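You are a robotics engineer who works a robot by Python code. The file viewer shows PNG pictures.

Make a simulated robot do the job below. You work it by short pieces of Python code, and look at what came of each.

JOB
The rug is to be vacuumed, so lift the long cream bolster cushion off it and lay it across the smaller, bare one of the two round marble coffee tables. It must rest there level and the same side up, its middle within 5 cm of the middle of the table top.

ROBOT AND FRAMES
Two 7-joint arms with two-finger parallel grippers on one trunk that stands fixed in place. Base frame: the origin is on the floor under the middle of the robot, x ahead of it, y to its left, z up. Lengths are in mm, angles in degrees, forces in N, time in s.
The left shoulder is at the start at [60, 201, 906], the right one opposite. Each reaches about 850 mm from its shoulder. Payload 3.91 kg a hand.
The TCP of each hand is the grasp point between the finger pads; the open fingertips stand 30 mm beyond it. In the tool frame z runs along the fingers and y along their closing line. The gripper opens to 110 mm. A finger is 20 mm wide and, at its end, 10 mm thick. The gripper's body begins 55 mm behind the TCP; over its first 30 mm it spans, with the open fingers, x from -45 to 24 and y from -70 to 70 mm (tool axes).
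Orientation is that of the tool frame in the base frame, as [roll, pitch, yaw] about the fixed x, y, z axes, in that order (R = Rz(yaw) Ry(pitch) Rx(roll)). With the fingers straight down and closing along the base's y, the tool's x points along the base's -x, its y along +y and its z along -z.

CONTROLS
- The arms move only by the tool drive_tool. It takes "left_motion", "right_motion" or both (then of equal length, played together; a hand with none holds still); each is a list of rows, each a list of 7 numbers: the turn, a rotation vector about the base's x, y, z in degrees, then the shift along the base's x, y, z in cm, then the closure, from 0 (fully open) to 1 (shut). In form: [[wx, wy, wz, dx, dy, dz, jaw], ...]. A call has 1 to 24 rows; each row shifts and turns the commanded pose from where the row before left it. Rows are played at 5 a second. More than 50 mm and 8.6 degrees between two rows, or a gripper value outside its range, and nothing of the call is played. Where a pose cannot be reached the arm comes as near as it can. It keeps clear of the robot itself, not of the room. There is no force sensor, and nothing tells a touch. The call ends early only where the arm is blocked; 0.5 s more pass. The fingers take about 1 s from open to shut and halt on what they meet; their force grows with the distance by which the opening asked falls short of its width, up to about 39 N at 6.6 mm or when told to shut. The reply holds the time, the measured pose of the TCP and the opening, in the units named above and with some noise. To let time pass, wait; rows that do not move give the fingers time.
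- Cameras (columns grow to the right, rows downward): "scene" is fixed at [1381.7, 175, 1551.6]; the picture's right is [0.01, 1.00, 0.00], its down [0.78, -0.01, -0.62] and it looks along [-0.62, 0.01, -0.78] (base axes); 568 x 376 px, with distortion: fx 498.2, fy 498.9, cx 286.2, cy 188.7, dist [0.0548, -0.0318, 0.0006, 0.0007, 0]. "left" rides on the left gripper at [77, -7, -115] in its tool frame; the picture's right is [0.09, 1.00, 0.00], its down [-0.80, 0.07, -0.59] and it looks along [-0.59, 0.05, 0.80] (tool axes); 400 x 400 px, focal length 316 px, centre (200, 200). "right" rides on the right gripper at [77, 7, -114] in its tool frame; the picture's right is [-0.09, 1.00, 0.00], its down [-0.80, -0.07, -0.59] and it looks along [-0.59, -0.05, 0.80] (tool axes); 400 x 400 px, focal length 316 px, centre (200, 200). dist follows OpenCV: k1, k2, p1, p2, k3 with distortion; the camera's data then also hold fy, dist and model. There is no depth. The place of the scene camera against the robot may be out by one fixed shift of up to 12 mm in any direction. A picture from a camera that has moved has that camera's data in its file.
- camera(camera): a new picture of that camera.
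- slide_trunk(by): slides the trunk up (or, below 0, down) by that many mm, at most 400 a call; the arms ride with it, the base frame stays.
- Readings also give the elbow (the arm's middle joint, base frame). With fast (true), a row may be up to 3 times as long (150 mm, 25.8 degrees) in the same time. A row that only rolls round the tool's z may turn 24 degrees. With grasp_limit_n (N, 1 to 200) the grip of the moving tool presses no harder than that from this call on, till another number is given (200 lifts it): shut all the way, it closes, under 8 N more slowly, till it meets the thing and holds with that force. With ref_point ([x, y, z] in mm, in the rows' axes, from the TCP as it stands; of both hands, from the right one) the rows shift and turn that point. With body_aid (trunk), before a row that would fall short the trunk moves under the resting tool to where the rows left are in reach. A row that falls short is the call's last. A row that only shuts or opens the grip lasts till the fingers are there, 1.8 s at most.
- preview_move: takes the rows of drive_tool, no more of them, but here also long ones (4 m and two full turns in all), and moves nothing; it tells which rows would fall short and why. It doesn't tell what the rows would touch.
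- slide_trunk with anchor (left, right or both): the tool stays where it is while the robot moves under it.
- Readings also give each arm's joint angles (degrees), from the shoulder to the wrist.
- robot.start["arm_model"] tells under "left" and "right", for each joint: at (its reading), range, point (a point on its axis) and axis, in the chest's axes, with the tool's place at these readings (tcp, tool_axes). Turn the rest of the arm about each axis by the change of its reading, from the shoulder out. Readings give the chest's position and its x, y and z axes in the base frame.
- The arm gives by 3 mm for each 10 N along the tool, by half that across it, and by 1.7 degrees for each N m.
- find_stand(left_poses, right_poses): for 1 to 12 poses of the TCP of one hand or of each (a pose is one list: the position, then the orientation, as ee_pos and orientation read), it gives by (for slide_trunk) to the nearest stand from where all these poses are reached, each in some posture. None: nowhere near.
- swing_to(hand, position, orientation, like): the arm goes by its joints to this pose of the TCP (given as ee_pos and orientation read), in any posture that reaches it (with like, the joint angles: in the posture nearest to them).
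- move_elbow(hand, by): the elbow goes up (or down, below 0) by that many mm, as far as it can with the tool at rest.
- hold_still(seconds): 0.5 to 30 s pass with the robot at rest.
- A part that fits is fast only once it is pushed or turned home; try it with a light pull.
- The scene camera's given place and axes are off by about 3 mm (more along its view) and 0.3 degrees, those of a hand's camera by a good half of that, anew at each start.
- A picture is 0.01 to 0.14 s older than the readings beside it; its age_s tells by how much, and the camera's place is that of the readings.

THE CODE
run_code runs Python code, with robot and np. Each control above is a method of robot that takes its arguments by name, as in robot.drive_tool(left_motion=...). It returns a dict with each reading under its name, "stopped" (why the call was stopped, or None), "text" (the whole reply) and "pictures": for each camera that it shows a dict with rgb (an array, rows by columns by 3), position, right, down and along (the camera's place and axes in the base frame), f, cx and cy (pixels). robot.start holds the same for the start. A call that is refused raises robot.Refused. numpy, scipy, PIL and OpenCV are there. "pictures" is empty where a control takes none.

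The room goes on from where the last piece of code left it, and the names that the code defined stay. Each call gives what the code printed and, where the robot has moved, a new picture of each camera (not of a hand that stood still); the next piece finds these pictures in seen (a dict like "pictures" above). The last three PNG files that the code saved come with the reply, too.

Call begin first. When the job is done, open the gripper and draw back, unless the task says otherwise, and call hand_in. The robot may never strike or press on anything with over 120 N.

Request:
begin()

```text
The code runs in /workdir/runs/start0.
clock: 0.0
left_ee_pos: [464.1, 381.8, 768.4]
left_orientation: [-179.9, 0.0, 179.9]
left_grip_width: 109.9
left_joint angles: [16.5, 34.4, -4.4, 88.4, -21.1, 53.4, -7.7]
left_elbow: [240.9, 349.7, 1149.7]
right_ee_pos: [441.4, 6.3, 743.1]
right_orientation: [179.8, 0.0, 179.9]
right_grip_width: 110.2
right_joint angles: [-32.6, 52.7, -8.8, 91.3, -13.6, 47.5, 37.1]
right_elbow: [288.2, -136.0, 1148.2]
trunk travel left (down, up): [-350.0, 240.0]
chest position: [-21.5, 0.4, 908.7]
chest axes: [[0.9997, -0.0004, 0.0242], [0.0004, 1.0, -0.001], [-0.0242, 0.001, 0.9997]]
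at 0 s; pictures: scene, right, left
```

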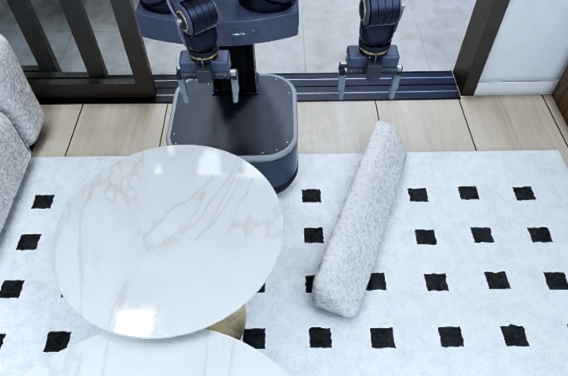

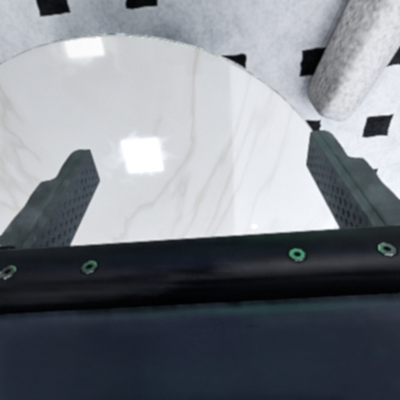

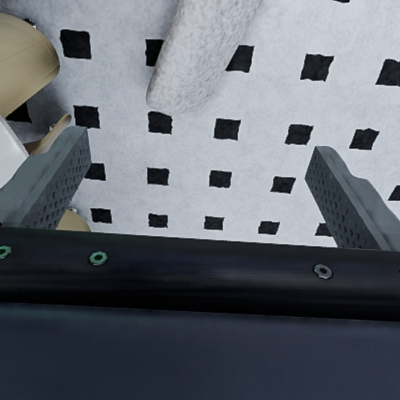

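```python
import numpy as np, cv2
from PIL import Image
s=robot.start
print(s.keys())
for k,v in s['pictures'].items():
    print(k,{a:b for a,b in v.items() if a!='rgb'})
print(s['arm_model'])
Image.fromarray(s['pictures']['scene']['rgb']).resize((568*3,376*3),Image.LANCZOS).save('sc.png')
```

```text
dict_keys(['stopped', 'text', 'clock', 'left_ee_pos', 'left_orientation', 'left_grip_width', 'left_joint angles', 'left_elbow', 'right_ee_pos', 'right_orientation', 'right_grip_width', 'right_joint angles', 'right_elbow', 'trunk travel left (down, up)', 'chest position', 'chest axes', 'pictures', 'arm_model'])
scene {'position': array([1381.7,  175. , 1551.6]), 'right': array([0.0142, 0.9999, 0.    ]), 'down': array([ 0.7837, -0.0111, -0.621 ]), 'along': array([-0.6209,  0.0088, -0.7838]), 'f': 498.2, 'cx': 286.2, 'cy': 188.7, 'fy': 498.9, 'dist': array([ 0.0548, -0.0318,  0.0006,  0.0007,  0.    ]), 'model': 'radial', 'age_s': 0.069}
right {'position': array([364.9,  13.2, 856.7]), 'right': array([0.0895, 0.996 , 0.0023]), 'down': array([ 0.8011, -0.0733,  0.594 ]), 'along': array([ 0.5918, -0.0513, -0.8044]), 'f': 316.5, 'cx': 200.0, 'cy': 200.0, 'age_s': 0.039}
left {'position': array([386.9, 373.8, 880.9]), 'right': array([-0.0868,  0.9962, -0.0023]), 'down': array([0.8001, 0.071 , 0.5956]), 'along': array([ 0.5935,  0.0499, -0.8033]), 'f': 316.5, 'cx': 200.0, 'cy': 200.0, 'age_s': 0.041}
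{'left': {'at': [16.47, 34.43, -4.38, 88.36, -21.1, 53.42, -7.68], 'range': [[-129.0, 129.0], [-84.0, 118.0], [-147.0, 147.0], [2.0, 152.0], [-164.0, 164.0], [-115.0, 115.0], [-172.0, 172.0]], 'point': [[78.2, 145.4, -156.5], [81.8, 200.5, -5.3], [138.6, 244.3, 66.4], [271.0, 346.7, 233.6], [347.6, 357.5, 170.5], [510.3, 380.3, 36.3], [507.0, 380.4, -33.6]], 'axis': [[0.0228, 0.3419, 0.9395], [-0.2914, 0.9012, -0.3209], [-0.5596, -0.4327, -0.7069], [-0.3498, 0.8965, -0.2718], [-0.7671, -0.1075, 0.6325], [-0.1327, 0.9911, 0.0076], [0.047, -0.0013, 0.9989]], 'slides': [False, False, False, False, False, False, False], 'tcp': [500.7, 380.5, -168.5], 'tool_axes': [[-0.9989, 0.0008, 0.047], [0.0009, 1.0, 0.0013], [-0.047, 0.0013, -0.9989]]}, 'right': {'at': [-32.6, 52.69, -8.79, 91.29, -13.65, 47.52, 37.12], 'range': [[-129.0, 129.0], [-84.0, 118.0], [-147.0, 147.0], [2.0, 152.0], [-164.0, 164.0], [-115.0, 115.0], [-172.0, 172.0]], 'point': [[78.2, -147.0, -156.8], [81.8, -202.3, -5.7], [151.5, -182.7, 65.3], [314.1, -136.8, 230.9], [369.5, -92.1, 160.9], [487.3, 3.0, 12.2], [483.9, 3.3, -57.7]], 'axis': [[-0.0228, 0.3439, -0.9388], [-0.5316, 0.7911, 0.3027], [0.6872, 0.1939, 0.7001], [-0.4496, 0.8705, 0.2003], [0.555, 0.4479, -0.701], [-0.6021, 0.7978, 0.0331], [-0.0486, 0.0048, -0.9988]], 'slides': [False, False, False, False, False, False, False], 'tcp': [477.3, 3.9, -192.5], 'tool_axes': [[-0.9988, 0.0006, 0.0486], [0.0009, 1.0, 0.0047], [-0.0486, 0.0048, -0.9988]]}}
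at 0 s; pictures: sc.png
```

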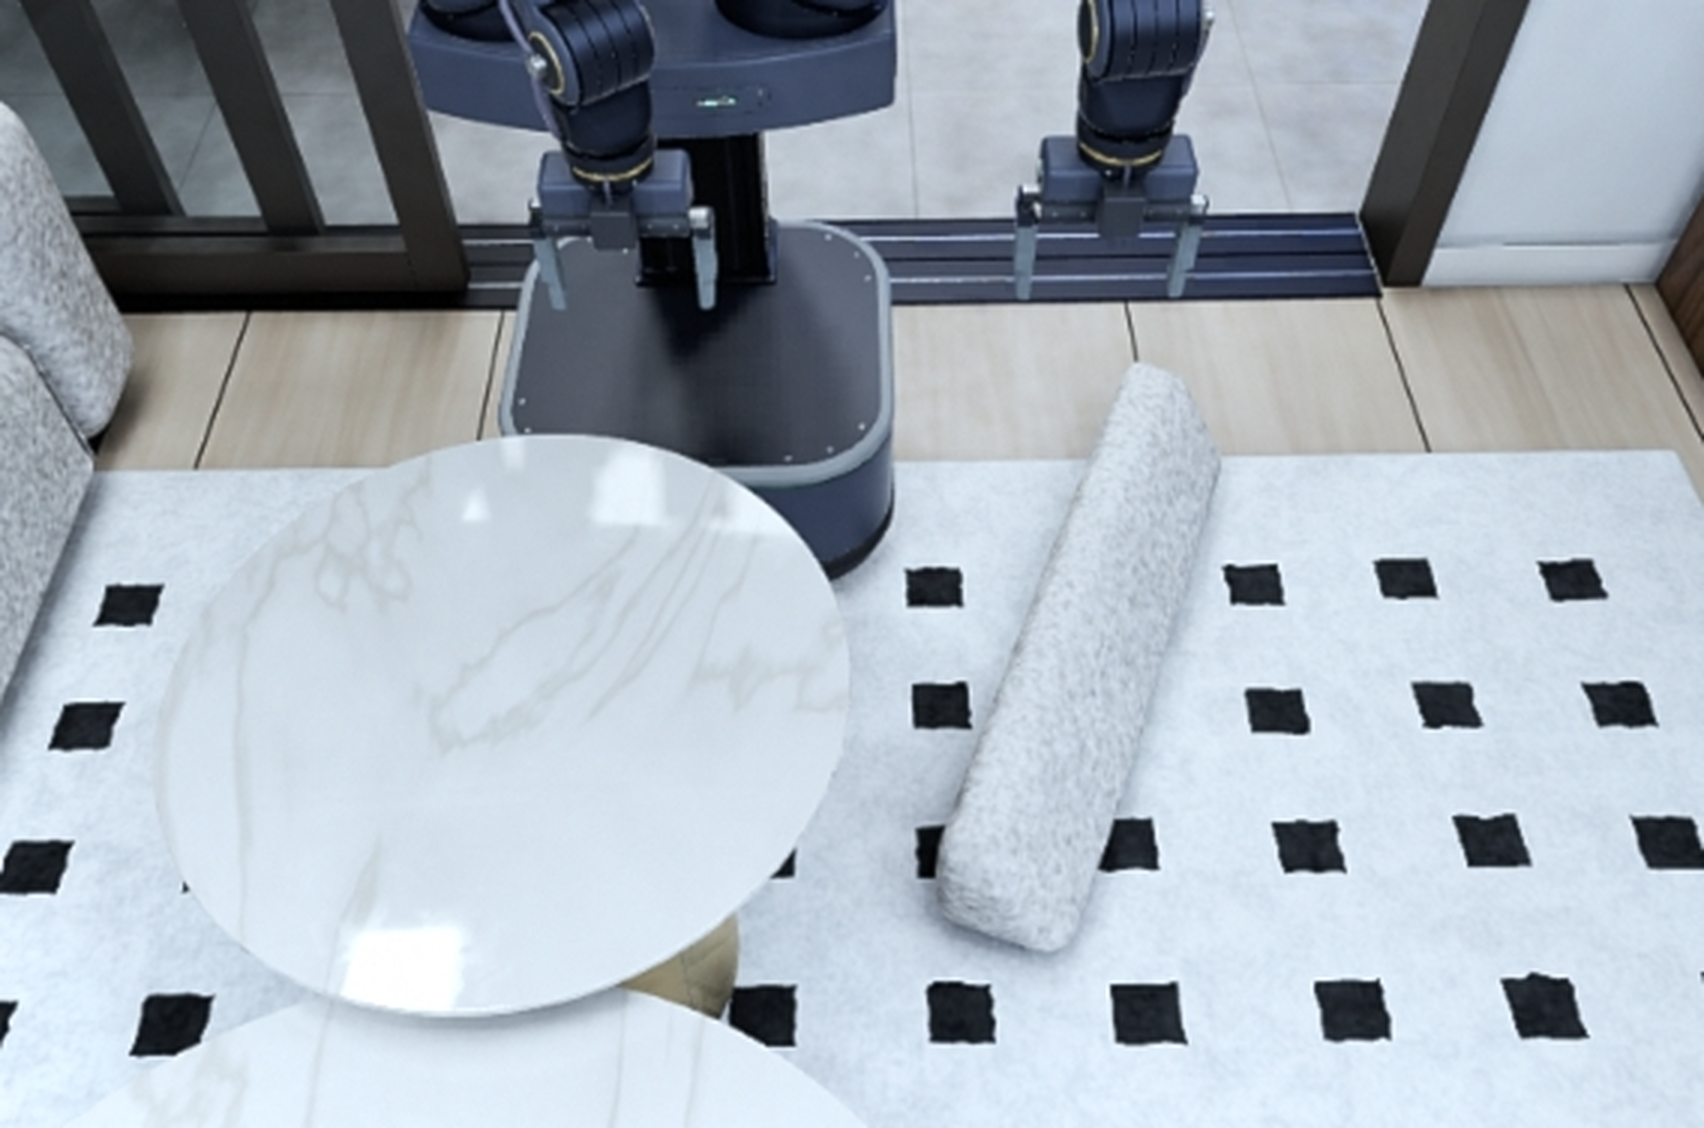

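```python
from scipy.spatial.transform import Rotation as Rot
def Kof(c):
    return np.array([[c['f'],0,c['cx']],[0,c.get('fy',c['f']),c['cy']],[0,0,1.]])
def ray(c,u,v):
    d=c.get('dist',None)
    p=cv2.undistortPoints(np.array([[[u,v]]],float),Kof(c),None if d is None else np.array(d,float))[0,0]
    r=p[0]*np.array(c['right'])+p[1]*np.array(c['down'])+np.array(c['along'])
    return np.array(c['position'],float),r/np.linalg.norm(r)
def onz(c,u,v,z):
    o,r=ray(c,u,v); return o+r*(z-o[2])/r[2]
def proj(c,P):
    P=np.atleast_2d(P).astype(float)
    R=np.array([c['right'],c['down'],c['along']])
    Q=(P-np.array(c['position']))@R.T
    d=c.get('dist',None)
    uv,_=cv2.projectPoints(Q,np.zeros(3),np.zeros(3),Kof(c),None if d is None else np.array(d,float))
    return uv[:,0]
def tri(obs):
    A=np.zeros((3,3));b=np.zeros(3)
    for c,u,v in obs:
        o,r=ray(c,u,v);M=np.eye(3)-np.outer(r,r);A+=M;b+=M@o
    P=np.linalg.solve(A,b)
    return P,[np.round(proj(c,P)[0]-[u,v],1) for c,u,v in obs]
S0=s['pictures']['scene'];L0=s['pictures']['left'];R0=s['pictures']['right']
for nm,(u,v) in dict(a=(1140,362),b=(1220,455),c=(940,900),d=(1055,950),e=(1080,900),f=(945,840)).items():
    print(nm,[np.round(onz(S0,u/3,v/3,z)) for z in (10,60,110)])
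pts=[(560,434),(850,680),(470,1015),(156,780),(750,520),(270,540),(700,935),(240,935)]
for z in (350,400,450,500):
    P=np.array([onz(S0,u/3,v/3,z)[:2] for u,v in pts])
    A=np.c_[2*P,np.ones(len(P))];x=np.linalg.lstsq(A,(P**2).sum(1),rcond=None)[0]
    r=np.sqrt(x[2]+x[0]**2+x[1]**2)
    print(z,x[:2],r,np.round(np.linalg.norm(P-x[:2],axis=1)-r,1))
Image.fromarray(R0['rgb']).resize((1200,1200),Image.LANCZOS).save('r.png')
Image.fromarray(L0['rgb']).resize((1200,1200),Image.LANCZOS).save('l.png')
```

```text
a [array([-216.,  611.,   10.]), array([-164.,  597.,   60.]), array([-112.,  583.,  110.])]
b [array([-30., 698.,  10.]), array([ 16., 681.,  60.]), array([ 62., 664., 110.])]
c [array([636., 276.,  10.]), array([660., 273.,  60.]), array([684., 270., 110.])]
d [array([696., 399.,  10.]), array([718., 391.,  60.]), array([741., 384., 110.])]
e [array([638., 432.,  10.]), array([662., 424.,  60.]), array([686., 416., 110.])]
f [array([562., 286.,  10.]), array([589., 282.,  60.]), array([615., 279., 110.])]
350 [ 571.10937995 -150.87994481] 322.48427378244304 [  8.9   6.6   2.8  -1.6 -17.5   2.9   3.3  -6.2]
400 [ 604.83901627 -137.31969411] 309.0653209785797 [  8.6   6.3   2.7  -1.5 -16.8   2.8   3.1  -5.9]
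450 [ 638.56865259 -123.75944341] 295.64636817471694 [  8.2   6.    2.6  -1.4 -16.1   2.7   3.   -5.7]
500 [ 672.29828891 -110.19919271] 282.2274153708532 [  7.8   5.8   2.4  -1.4 -15.3   2.6   2.9  -5.4]
at 0 s; pictures: r.png, l.png
```

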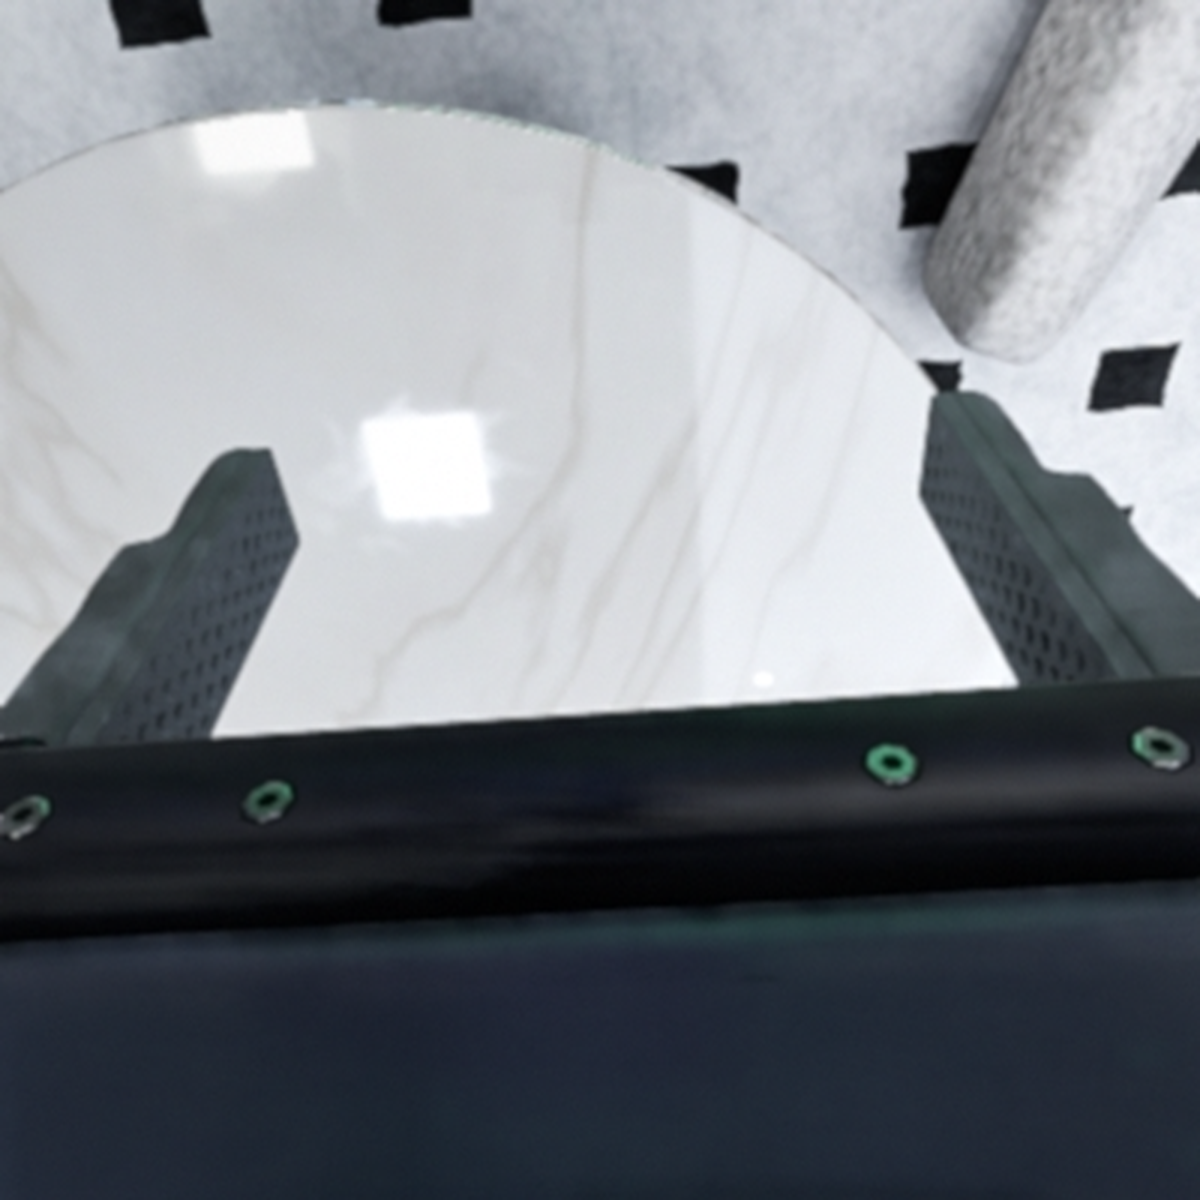

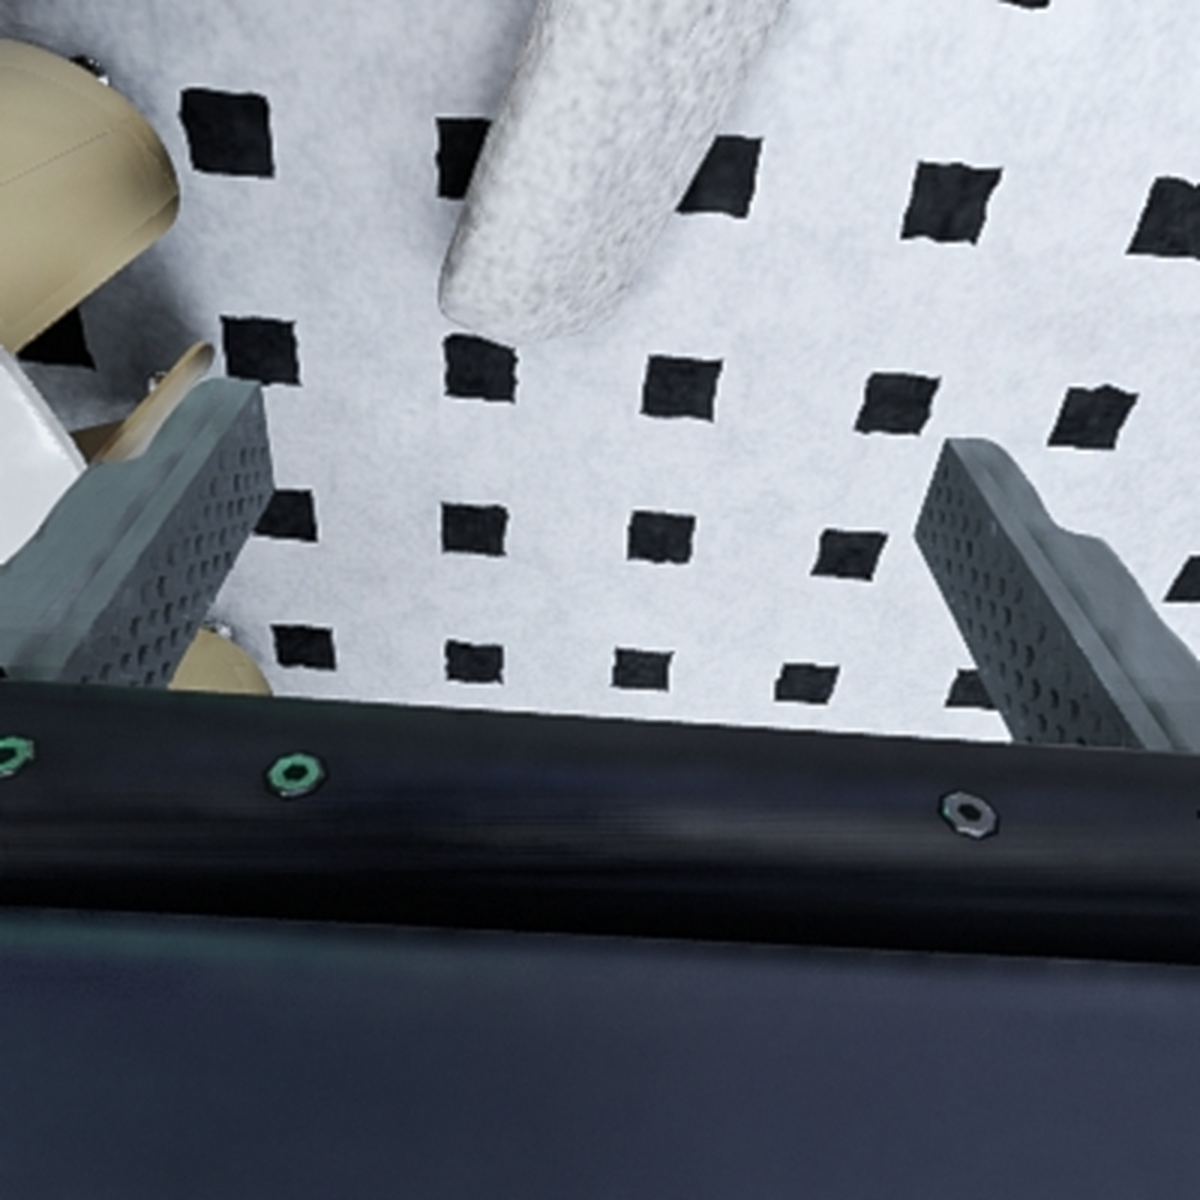

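```python
last={'r':s}
def Rof(o): return Rot.from_euler('xyz',o,degrees=True)
def pose(h,r=None):
    r=r or last['r']
    return np.array(r[h+'_ee_pos'],float),Rof(r[h+'_orientation'])
def rows_to(p0,R0_,p1,R1,jaw,step=35,ang=6.5,n=None):
    dp=np.array(p1,float)-p0; w=(R1*R0_.inv()).as_rotvec(degrees=True)
    if n is None: n=int(max(1,np.ceil(np.linalg.norm(dp)/step),np.ceil(np.linalg.norm(w)/ang)))
    return [list(map(float,list(w/n)+list(dp/n/10)+[jaw])) for _ in range(n)]
def show(r):
    last['r']=r
    print('t',r['clock'],'stopped',r['stopped'])
    for h in ('left','right'):
        print(h,r[h+'_ee_pos'],r[h+'_orientation'],'w',r[h+'_grip_width'],'j',r[h+'_joint angles'],'el',r[h+'_elbow'])
    print('trunk',r.get('trunk travel left (down, up)'),r.get('chest position'))
    return r
def move(h,p1,R1=None,jaw=0,step=35,ang=6.5,**kw):
    p0,R0_=pose(h)
    if R1 is None: R1=R0_
    rows=rows_to(p0,R0_,p1,R1,jaw,step,ang)
    for i in range(0,len(rows),24):
        r=robot.drive_tool(**{h+'_motion':rows[i:i+24]},**kw); last['r']=r
        if r['stopped']: break
    return show(r)
def prev(h,p1,R1=None,jaw=0):
    p0,R0_=pose(h)
    if R1 is None: R1=R0_
    rows=rows_to(p0,R0_,p1,R1,jaw)
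    if len(rows)>24: rows=rows_to(p0,R0_,p1,R1,jaw,n=24)
    r=robot.preview_move(**{h+'_motion':rows}); print(r['text']); return r
DOWN=Rof([180,0,180])
def ori(yaw=0,tilt=0,roll=0):
    return Rot.from_euler('z',yaw,degrees=True)*Rot.from_euler('y',tilt,degrees=True)*Rot.from_euler('x',roll,degrees=True)*DOWN
def big(c,name,k=3):
    Image.fromarray(c['rgb']).resize((c['rgb'].shape[1]*k,c['rgb'].shape[0]*k),Image.LANCZOS).save(name)
prev('left',[330,500,760],ori(-20,25))
```

```text
every row is in reach
at 0 s; pictures: scene
```

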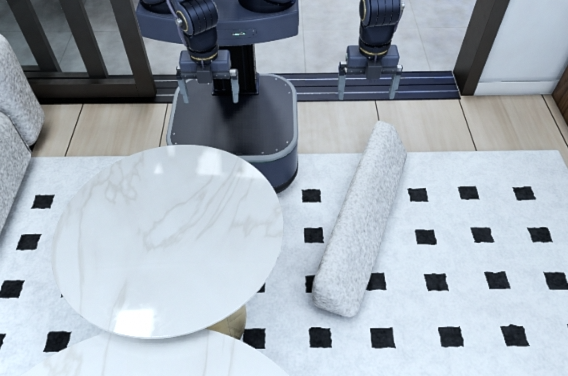

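```python
r=move('left',[330,500,760],ori(-20,25))
L1=robot.camera(camera='left')['pictures']['left'];big(L1,'l.png')
```

```text
t 2.5 stopped None
left [333.3, 501.1, 754.9] [179.8, -24.9, 160.2] w 109.9 j [25.8, 34.0, -10.5, 89.2, -34.3, 67.5, -33.9] el [228.2, 370.9, 1139.7]
right [441.0, 5.1, 742.7] [179.8, 0.0, 179.9] w 110.2 j [-32.5, 52.6, -8.9, 91.6, -13.7, 47.2, 37.1] el [288.2, -136.0, 1148.2]
trunk [-350.0, 240.0] [-21.6, 0.6, 908.7]
at 2 s; pictures: scene, left, l.png
```

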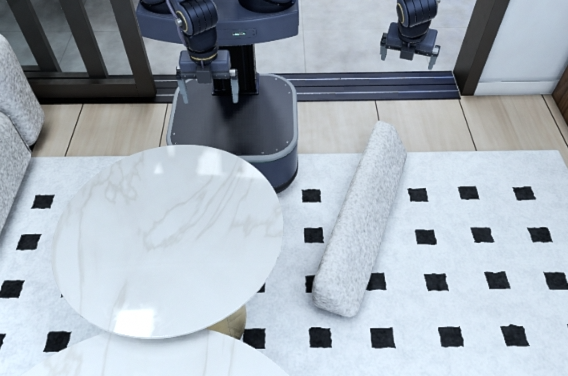

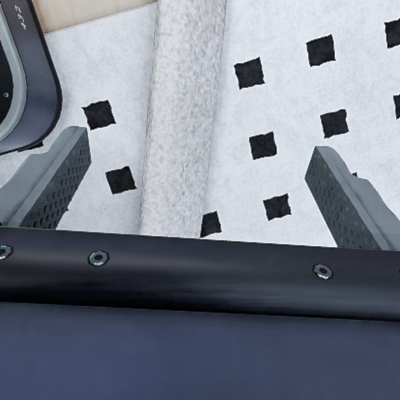

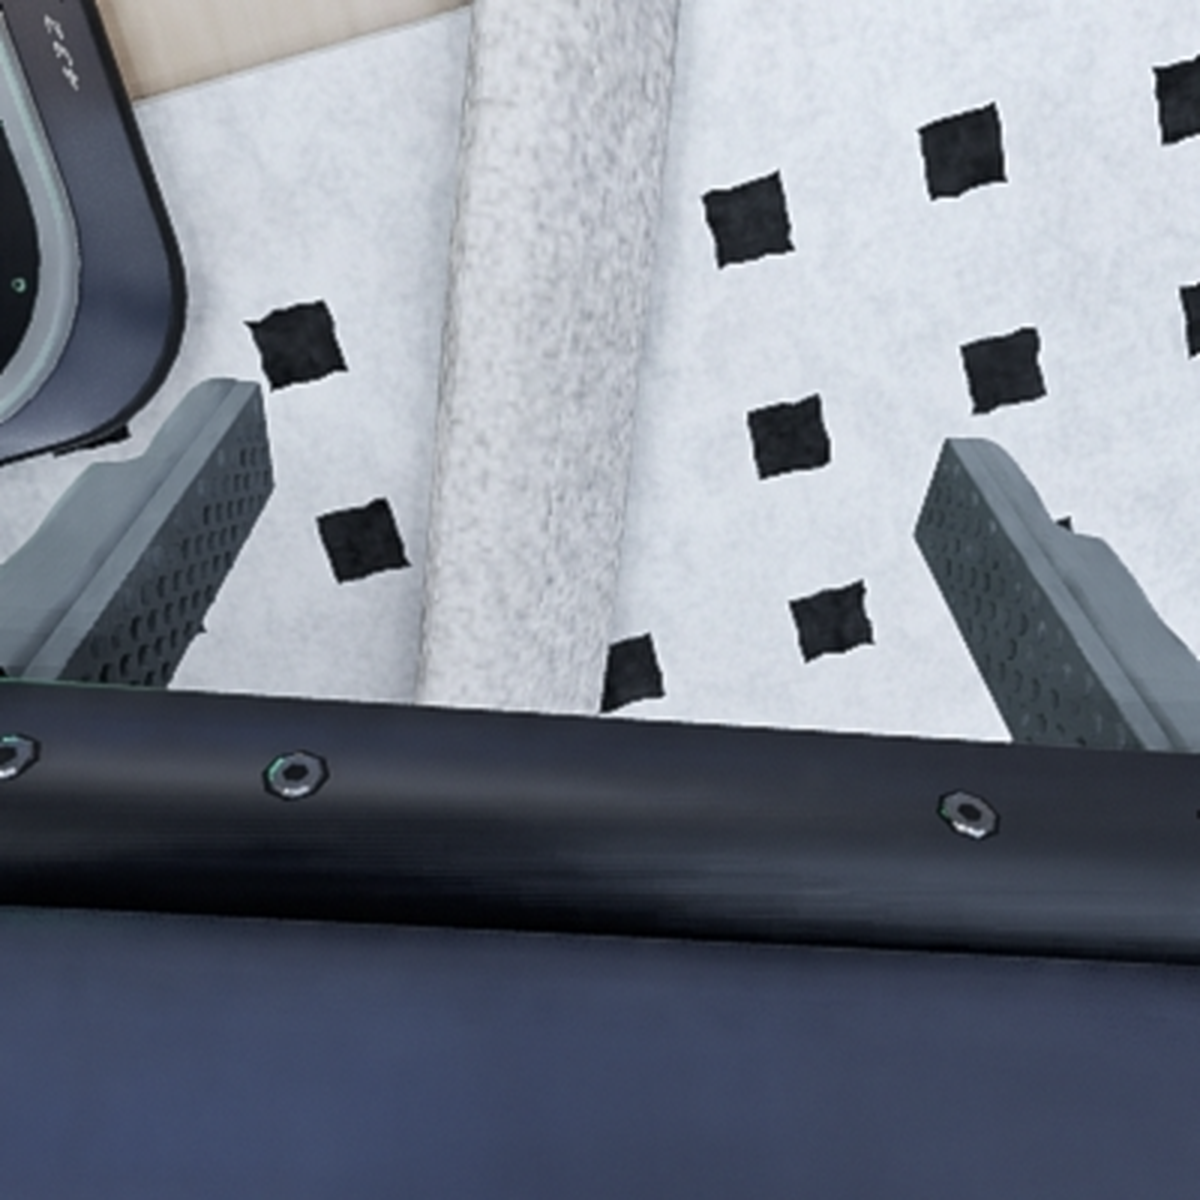

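```python
print({a:b for a,b in L1.items() if a!='rgb'})
for (u,v) in [(472,5),(678,5),(445,340),(642,340),(418,700),(600,705)]:
    print((u,v),[np.round(onz(L1,u/3,v/3,z)) for z in (10,50,100)])
# rug height
print(tri([(S0,1254/3,584/3),(L1,748/3,220/3)]))
print(tri([(S0,1277/3,710/3),(L1,790/3,437/3)]))
print(tri([(S0,935/3,587/3),(L1,297/3,345/3)]))
print(tri([(S0,1308/3,846/3),(L1,832/3,622/3),(L0,950/3,202/3)]))
```

```text
{'position': array([308.9, 500.9, 890.1]), 'right': array([0.2643, 0.9635, 0.0413]), 'down': array([ 0.9424, -0.2672,  0.2013]), 'along': array([ 0.205 , -0.0144, -0.9786]), 'f': 316.5, 'cx': 200.0, 'cy': 200.0, 'age_s': 0.024}
(472, 5) [array([-25., 519.,  10.]), array([-10., 518.,  50.]), array([  9., 517., 100.])]
(678, 5) [array([ 18., 686.,  10.]), array([ 31., 678.,  50.]), array([ 48., 667., 100.])]
(445, 340) [array([228., 418.,  10.]), array([231., 421.,  50.]), array([236., 426., 100.])]
(642, 340) [array([274., 587.,  10.]), array([275., 583.,  50.]), array([277., 579., 100.])]
(418, 700) [array([540., 294.,  10.]), array([530., 303.,  50.]), array([516., 315., 100.])]
(600, 705) [array([593., 460.,  10.]), array([581., 462.,  50.]), array([564., 465., 100.])]
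(array([199.90503094, 703.49866529,  13.41394453]), [array([-0.1,  0. ]), array([ 0.2, -0. ])])
(array([392.80838898, 696.87157507,  13.24613575]), [array([-0.1,  0. ]), array([ 0.1, -0. ])])
(array([197.73196293, 290.96599187,  11.66324905]), [array([-0.,  0.]), array([0., 0.])])
(array([574.34731793, 696.42200258,  10.15597626]), [array([-0.5,  0.1]), array([-0.3, -0.1]), array([0.9, 0.3])])
at 2 s; pictures: none, as the robot has not moved
```

```python
from scipy.optimize import least_squares
import scipy.ndimage as ndi
def circ(x,n=360):
    t=np.linspace(0,2*np.pi,n,endpoint=False)
    return np.c_[x[0]+x[3]*np.cos(t),x[1]+x[3]*np.sin(t),np.full(n,x[2])]
ptsS=[(560,434),(850,680),(470,1014),(156,780),(270,540),(700,938),(240,935),(700,461),(790,545),(400,462),(180,655),(810,825)]
ptsR=[(0,192),(150,125),(340,103),(600,146),(740,208),(850,295),(935,388)]
def res(x):
    o=[]
    for c,pp in ((S0,ptsS),(R0,ptsR)):
        for u,v in pp:
            P=onz(c,u/3,v/3,x[2]); o.append(np.linalg.norm(P[:2]-x[:2])-x[3])
    return o
f=least_squares(res,[630,-120,450,300],loss='soft_l1');print(f.x,np.round(f.fun,1))
TB=f.x
im=cv2.resize(S0['rgb'],None,fx=3,fy=3,interpolation=cv2.INTER_CUBIC).copy()
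for u,v in proj(S0,circ(TB,90)): cv2.circle(im,(int(u*3+1),int(v*3+1)),2,(255,0,0),-1)
Image.fromarray(im).save('sc.png')
yaw=np.radians(-21.5);A=np.array([np.cos(yaw),np.sin(yaw),0]);N=np.array([-np.sin(yaw),np.cos(yaw),0])
C0=np.array([253,502,0.])
def sil(c,u,v):
    o,r=ray(c,u/3,v/3); 
    out=[]
    for z in (12,60,110,160):
        P=o+r*(z-o[2])/r[2]; out.append((round((P-C0)@A),round((P-C0)@N)))
    return out
for nm,c,pp in (('L1',L1,[(472,5),(678,5),(445,340),(642,340),(418,700),(600,705)]),('S0',S0,[(1090,460),(1020,640),(960,800),(1210,500),(1160,670),(1110,840)]),('R0',R0,[(1045,5),(975,145),(940,220),(1168,195),(1200,145),(1100,280)]),('L0',L0,[(540,5),(490,120),(465,195),(785,5),(715,140),(680,210)])):
    for p in pp: print(nm,p,sil(c,*p))
```

```text
[686.70763041 -99.15589005 526.49686295 279.14085105] [  0.   -2.3   1.   -0.6  -0.3   1.2  -4.2   1.7 -13.    1.1   0.6   0.7
  -1.9   0.2   0.3   0.8   1.1  -1.   -0.9]
L1 (472, 5) [(-264, -86), (-247, -80), (-229, -74), (-211, -68)]
L1 (678, 5) [(-285, 85), (-267, 82), (-248, 78), (-228, 74)]
L1 (445, 340) [(7, -88), (10, -82), (12, -76), (15, -70)]
L1 (642, 340) [(-12, 87), (-8, 83), (-5, 79), (-1, 75)]
L1 (418, 700) [(343, -88), (327, -82), (310, -76), (294, -70)]
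L1 (600, 705) [(331, 86), (316, 82), (300, 79), (284, 75)]
S0 (1090, 460) [(-260, -87), (-216, -81), (-169, -75), (-123, -68)]
S0 (1020, 640) [(68, -89), (103, -83), (138, -76), (174, -70)]
S0 (960, 800) [(313, -88), (339, -82), (367, -75), (395, -69)]
S0 (1210, 500) [(-247, 84), (-202, 85), (-156, 86), (-110, 87)]
S0 (1160, 670) [(50, 87), (85, 88), (122, 88), (158, 89)]
S0 (1110, 840) [(301, 89), (328, 89), (356, 90), (384, 91)]
R0 (1045, 5) [(250, -71), (252, -90), (254, -110), (256, -131)]
R0 (975, 145) [(352, -72), (348, -92), (344, -112), (340, -132)]
R0 (940, 220) [(413, -71), (405, -90), (398, -111), (390, -131)]
R0 (1168, 195) [(340, 104), (337, 74), (334, 44), (330, 13)]
R0 (1200, 145) [(300, 105), (299, 75), (298, 44), (297, 14)]
R0 (1100, 280) [(419, 90), (411, 61), (403, 32), (395, 2)]
L0 (540, 5) [(254, -83), (250, -83), (245, -82), (240, -81)]
L0 (490, 120) [(347, -87), (337, -86), (327, -85), (317, -84)]
L0 (465, 195) [(411, -84), (397, -83), (384, -82), (370, -82)]
L0 (785, 5) [(169, 87), (169, 78), (170, 69), (170, 60)]
L0 (715, 140) [(276, 88), (271, 79), (265, 70), (259, 61)]
L0 (680, 210) [(338, 89), (329, 80), (320, 71), (310, 62)]
at 2 s; pictures: sc.png
```

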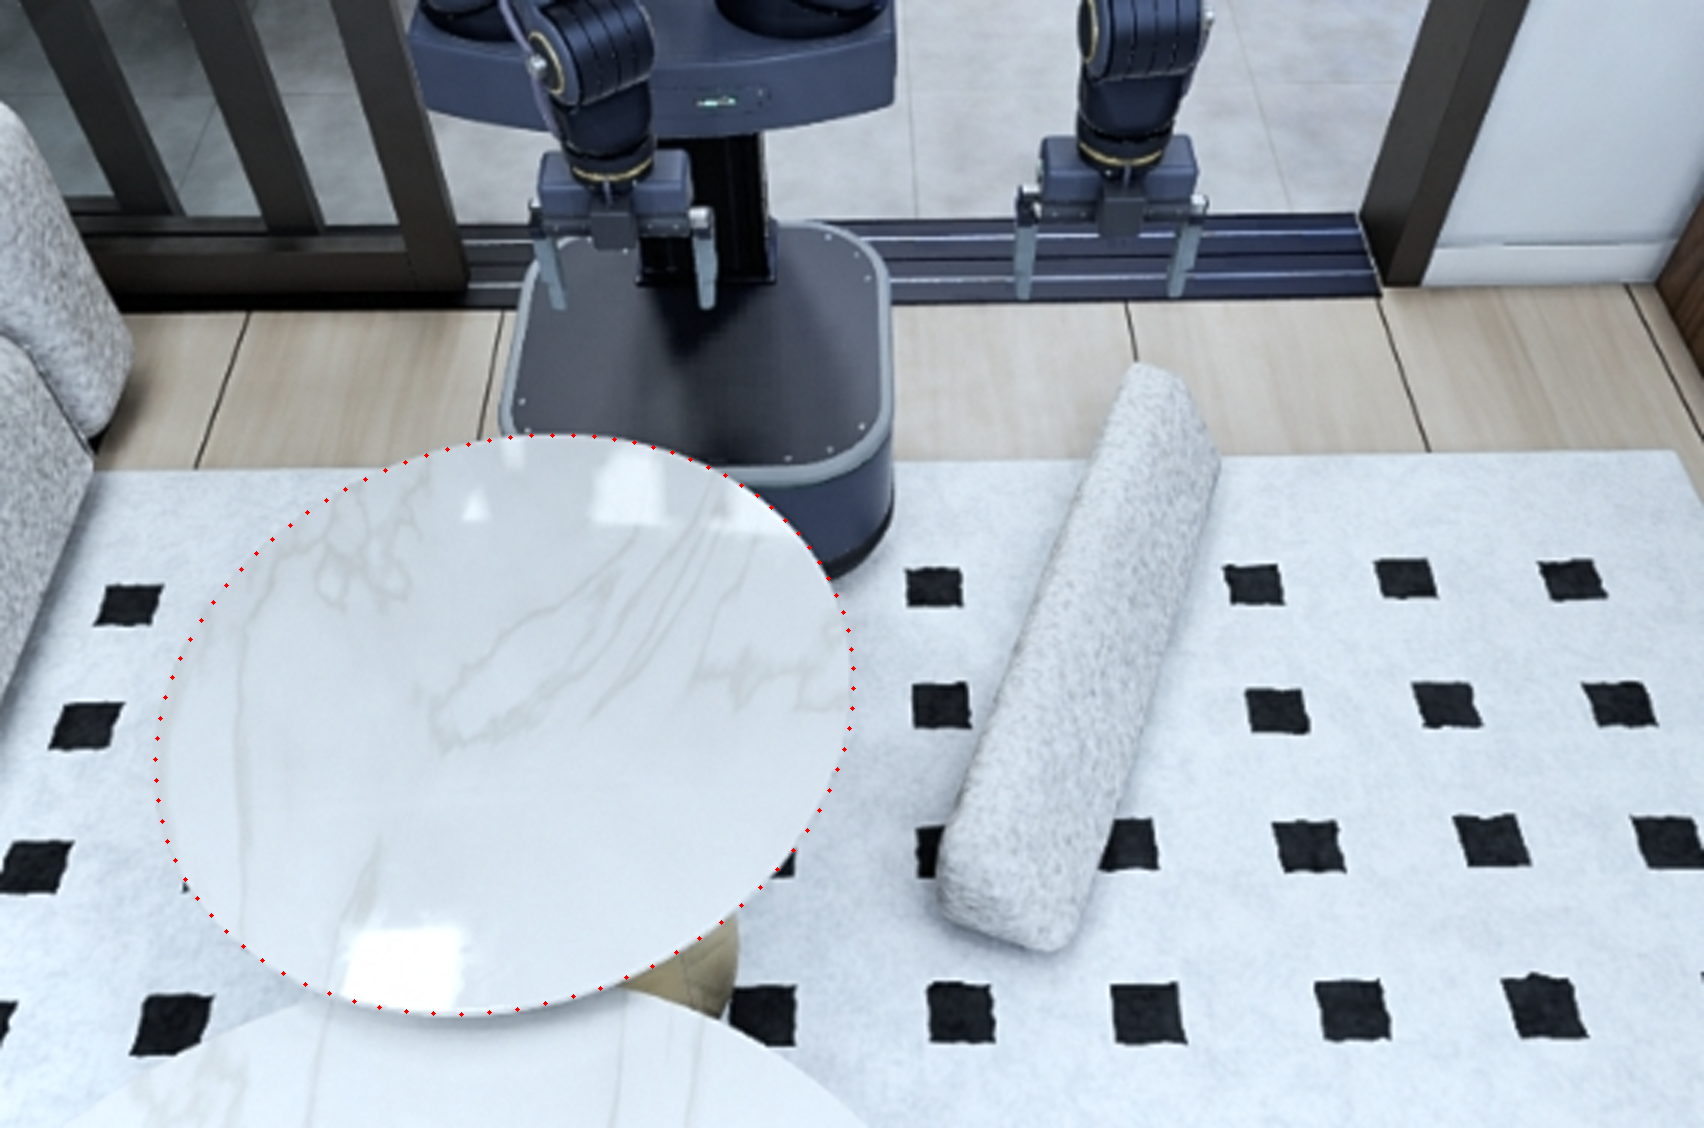

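```python
prev('left',C0+[0,0,480]+A*30,ori(-21.5,15))
for n_ in (-80,200,300):
    prev('left',C0+[0,0,480]+A*30+N*n_,ori(-21.5,15,-n_/10))
print(robot.find_stand(left_poses=[list(C0+[0,0,100]+A*30)+list(ori(-21.5).as_euler('xyz',degrees=True))])['text'])
```

```text
every row is in reach
every row is in reach
left hand would fall short: row 10 (row 10: joint 4 at its end (1 is at the shoulder); short by 32.0 mm and 2.0 degrees; the last pose is in reach with the trunk moved by -100.0 mm; with body_aid the robot looks for a place from which the rows are in reach)
left hand would fall short: row 8, 9, 10, 11, 12 (row 8: joint 4 at its end (1 is at the shoulder); short by 20.0 mm and 2.0 degrees; no clear posture reaches the last pose from here; with body_aid the robot looks for a place from which the rows are in reach)
by: -300.0
at 2 s; pictures: scene
```

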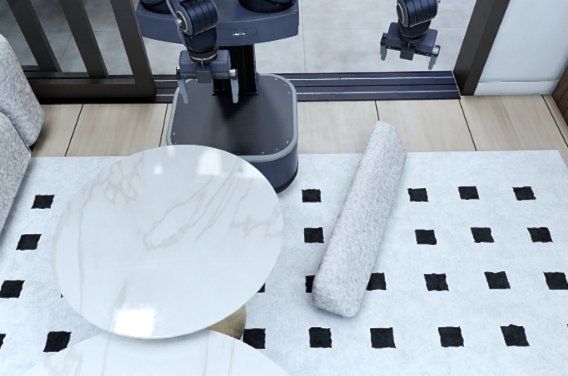

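```python
p=prev('right',[430,-330,900],ori(0,0))
if 'every row' in p['text']:
    r=move('right',[430,-330,900],ori(0,0))
    R1=robot.camera(camera='right')['pictures']['right'];big(R1,'r.png')
```

```text
every row is in reach
t 5.8 stopped None
left [333.1, 500.4, 756.2] [179.7, -24.9, 160.2] w 109.9 j [25.8, 34.0, -10.5, 89.2, -34.2, 67.5, -33.9] el [228.2, 370.9, 1139.7]
right [432.3, -328.4, 898.8] [179.9, 0.1, -180.0] w 110.2 j [-5.5, 19.5, -17.9, 90.8, -14.9, 68.6, -5.8] el [172.1, -298.2, 1209.8]
trunk [-350.0, 240.0] [-21.8, -0.1, 908.7]
at 6 s; pictures: scene, right, r.png
```

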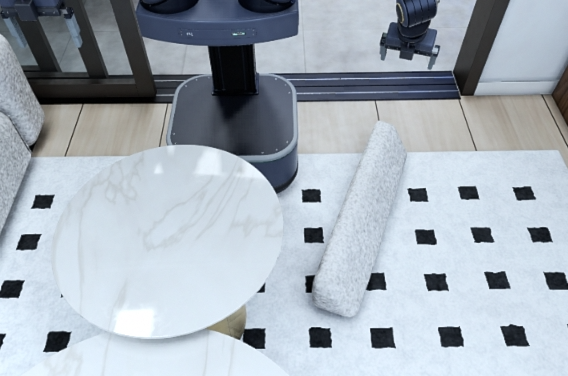

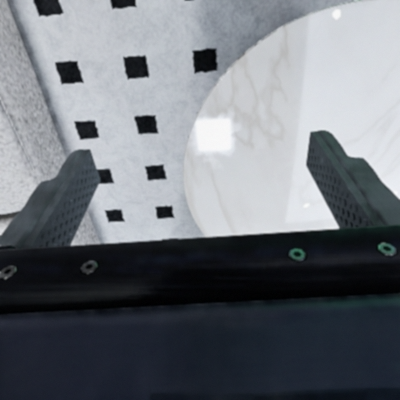

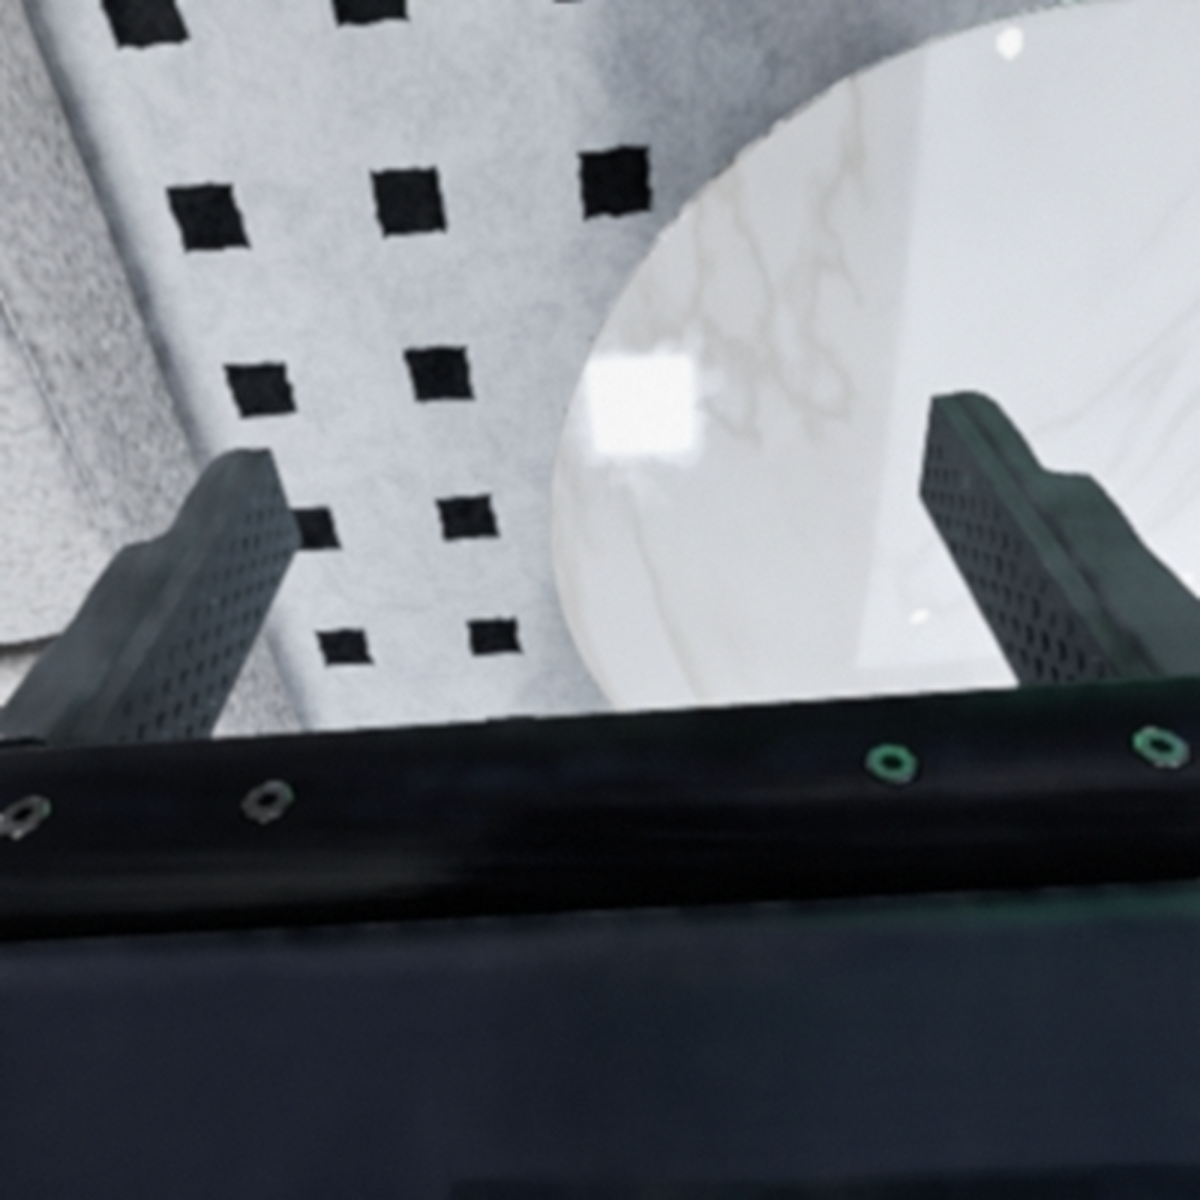

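```python
ptsR1=[(1100,0),(960,32),(840,80),(720,173),(640,265),(585,365),(553,500),(565,620),(612,708)]
ptsS.remove((790,545))
def res(x):
    o=[]
    for c,pp in ((S0,ptsS),(R0,ptsR),(R1,ptsR1)):
        for u,v in pp:
            P=onz(c,(u-1)/3,(v-1)/3,x[2]); o.append(np.linalg.norm(P[:2]-x[:2])-x[3])
    return o
f=least_squares(res,TB,loss='soft_l1');print(f.x,np.round(f.fun,1));TB=f.x
r=show(robot.slide_trunk(by=-300,anchor='right'))
```

```text
[686.27800818 -99.50882843 527.57882463 279.22962404] [-0.2 -2.8  1.  -0.6 -0.2  1.  -4.1  1.2  1.   0.6  0.4 -2.1  0.   0.2
  0.8  1.1 -1.  -1.1 -3.4 -1.9  2.   1.2  0.9 -0.  -1.2  0.1  0. ]
t 9.6 stopped None
left [333.3, 501.7, 541.4] [179.7, -24.9, 160.4] w 109.9 j [26.5, 33.3, -9.9, 90.1, -34.8, 67.2, -33.7] el [227.4, 376.4, 927.3]
right [432.4, -328.8, 899.3] [179.9, 0.1, -180.0] w 110.2 j [-12.3, 18.0, -15.9, 54.7, -15.8, 107.7, -7.5] el [162.9, -291.5, 1001.9]
trunk [-136.0, 454.0] [-16.1, 1.0, 695.2]
at 10 s; pictures: scene, left
```

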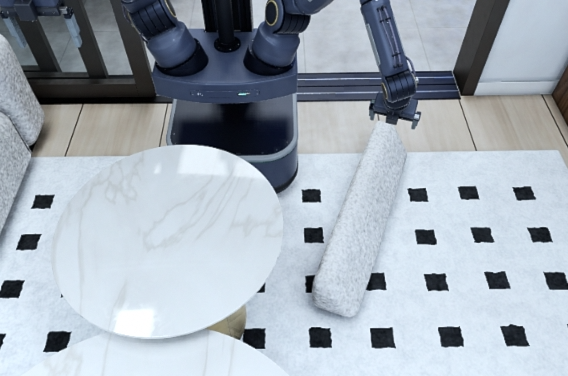

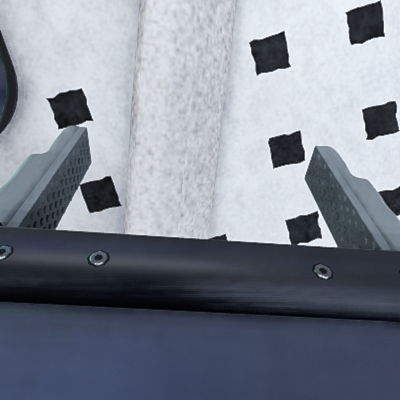

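```python
print(r['text'])
L2=robot.camera(camera='left')['pictures']['left']
r=show(robot.slide_trunk(by=-110))
views=[]
for n_ in (0,-70,70,160,260):
    tgt=C0+[0,0,360]+A*80+N*n_
    Rr=ori(-21.5,22,-np.degrees(np.arctan2(n_,300)))
    p=prev('left',tgt,Rr)
    if 'every row' not in p['text']: continue
    move('left',tgt,Rr); robot.hold_still(seconds=0.5)
    views.append(robot.camera(camera='left')['pictures']['left'])
Image.fromarray(np.vstack([np.hstack([v['rgb'][:260] for v in views[:3]]),np.hstack([v['rgb'][:260] for v in (views[3:]+[L2]*3)[:3]])])).resize((1800,780),Image.LANCZOS).save('m.png')
```

```text
clock: 9.6
left_ee_pos: [333.3, 501.7, 541.4]
left_orientation: [179.7, -24.9, 160.4]
left_grip_width: 109.9
left_joint angles: [26.5, 33.3, -9.9, 90.1, -34.8, 67.2, -33.7]
left_elbow: [227.4, 376.4, 927.3]
right_ee_pos: [432.4, -328.8, 899.3]
right_orientation: [179.9, 0.1, -180.0]
right_grip_width: 110.2
right_joint angles: [-12.3, 18.0, -15.9, 54.7, -15.8, 107.7, -7.5]
right_elbow: [162.9, -291.5, 1001.9]
right hand out of reach, approached as far as the arm can: row 1
trunk travel left (down, up): [-136.0, 454.0]
chest position: [-16.1, 1.0, 695.2]
chest axes: [[0.9997, 0.0, 0.0246], [0.0, 1.0, -0.0004], [-0.0246, 0.0004, 0.9997]]
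t 11.4 stopped None
left [333.8, 501.5, 432.3] [179.7, -25.0, 160.2] w 109.9 j [26.4, 33.0, -10.3, 90.6, -34.8, 66.9, -33.8] el [223.1, 378.1, 819.0]
right [432.8, -328.3, 789.3] [179.9, 0.1, -180.0] w 110.2 j [-12.4, 17.5, -15.8, 55.5, -16.0, 107.5, -7.3] el [158.1, -291.7, 893.2]
trunk [-26.0, 564.0] [-15.2, 0.4, 585.7]
every row is in reach
t 13.3 stopped None
left [327.3, 471.4, 359.9] [-180.0, -22.2, 158.4] w 109.9 j [26.9, 39.1, -10.6, 97.1, -36.6, 53.7, -28.5] el [249.6, 382.5, 795.4]
right [432.9, -328.4, 788.8] [179.9, 0.1, 179.9] w 110.2 j [-12.4, 17.4, -15.8, 55.6, -16.0, 107.4, -7.3] el [158.1, -291.7, 893.2]
trunk [-26.0, 564.0] [-15.1, 0.4, 585.7]
every row is in reach
t 14.8 stopped None
left [302.4, 405.7, 358.0] [167.1, -21.4, 158.7] w 109.9 j [9.7, 36.7, -19.0, 117.2, -54.6, 40.4, 0.5] el [257.8, 327.6, 824.1]
right [431.7, -330.2, 788.4] [179.9, 0.1, 179.9] w 110.2 j [-12.4, 17.4, -15.8, 55.6, -16.0, 107.4, -7.2] el [158.1, -291.7, 893.2]
trunk [-26.0, 564.0] [-15.2, 0.2, 585.7]
every row is in reach
t 16.8 stopped None
left [351.9, 543.8, 358.7] [-166.6, -22.1, 158.0] w 109.9 j [38.3, 48.9, -6.8, 70.1, -24.5, 73.5, -48.1] el [260.0, 429.6, 736.3]
right [431.7, -329.8, 788.6] [179.9, 0.1, 179.9] w 110.2 j [-12.4, 17.4, -15.8, 55.6, -16.0, 107.4, -7.3] el [158.1, -291.7, 893.2]
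trunk [-26.0, 564.0] [-15.1, 0.6, 585.7]
every row is in reach
t 18.5 stopped None
left [382.9, 616.2, 363.5] [-153.0, -21.7, 158.8] w 109.9 j [46.9, 76.3, -5.0, 9.6, -18.3, 113.4, -63.7] el [284.6, 454.9, 572.7]
right [432.9, -328.8, 789.0] [179.9, 0.1, 179.9] w 110.2 j [-12.4, 17.4, -15.7, 55.6, -16.0, 107.4, -7.2] el [158.9, -291.2, 891.2]
trunk [-26.0, 564.0] [-15.0, 0.7, 585.7]
left hand would fall short: row 1, 2, 3, 4 (row 1: joint 6 at its end (1 is at the shoulder); short by 23.0 mm and 3.0 degrees; no clear posture reaches the last pose from here; with body_aid the robot looks for a place from which the rows are in reach)
at 19 s; pictures: scene, right, left, m.png
```

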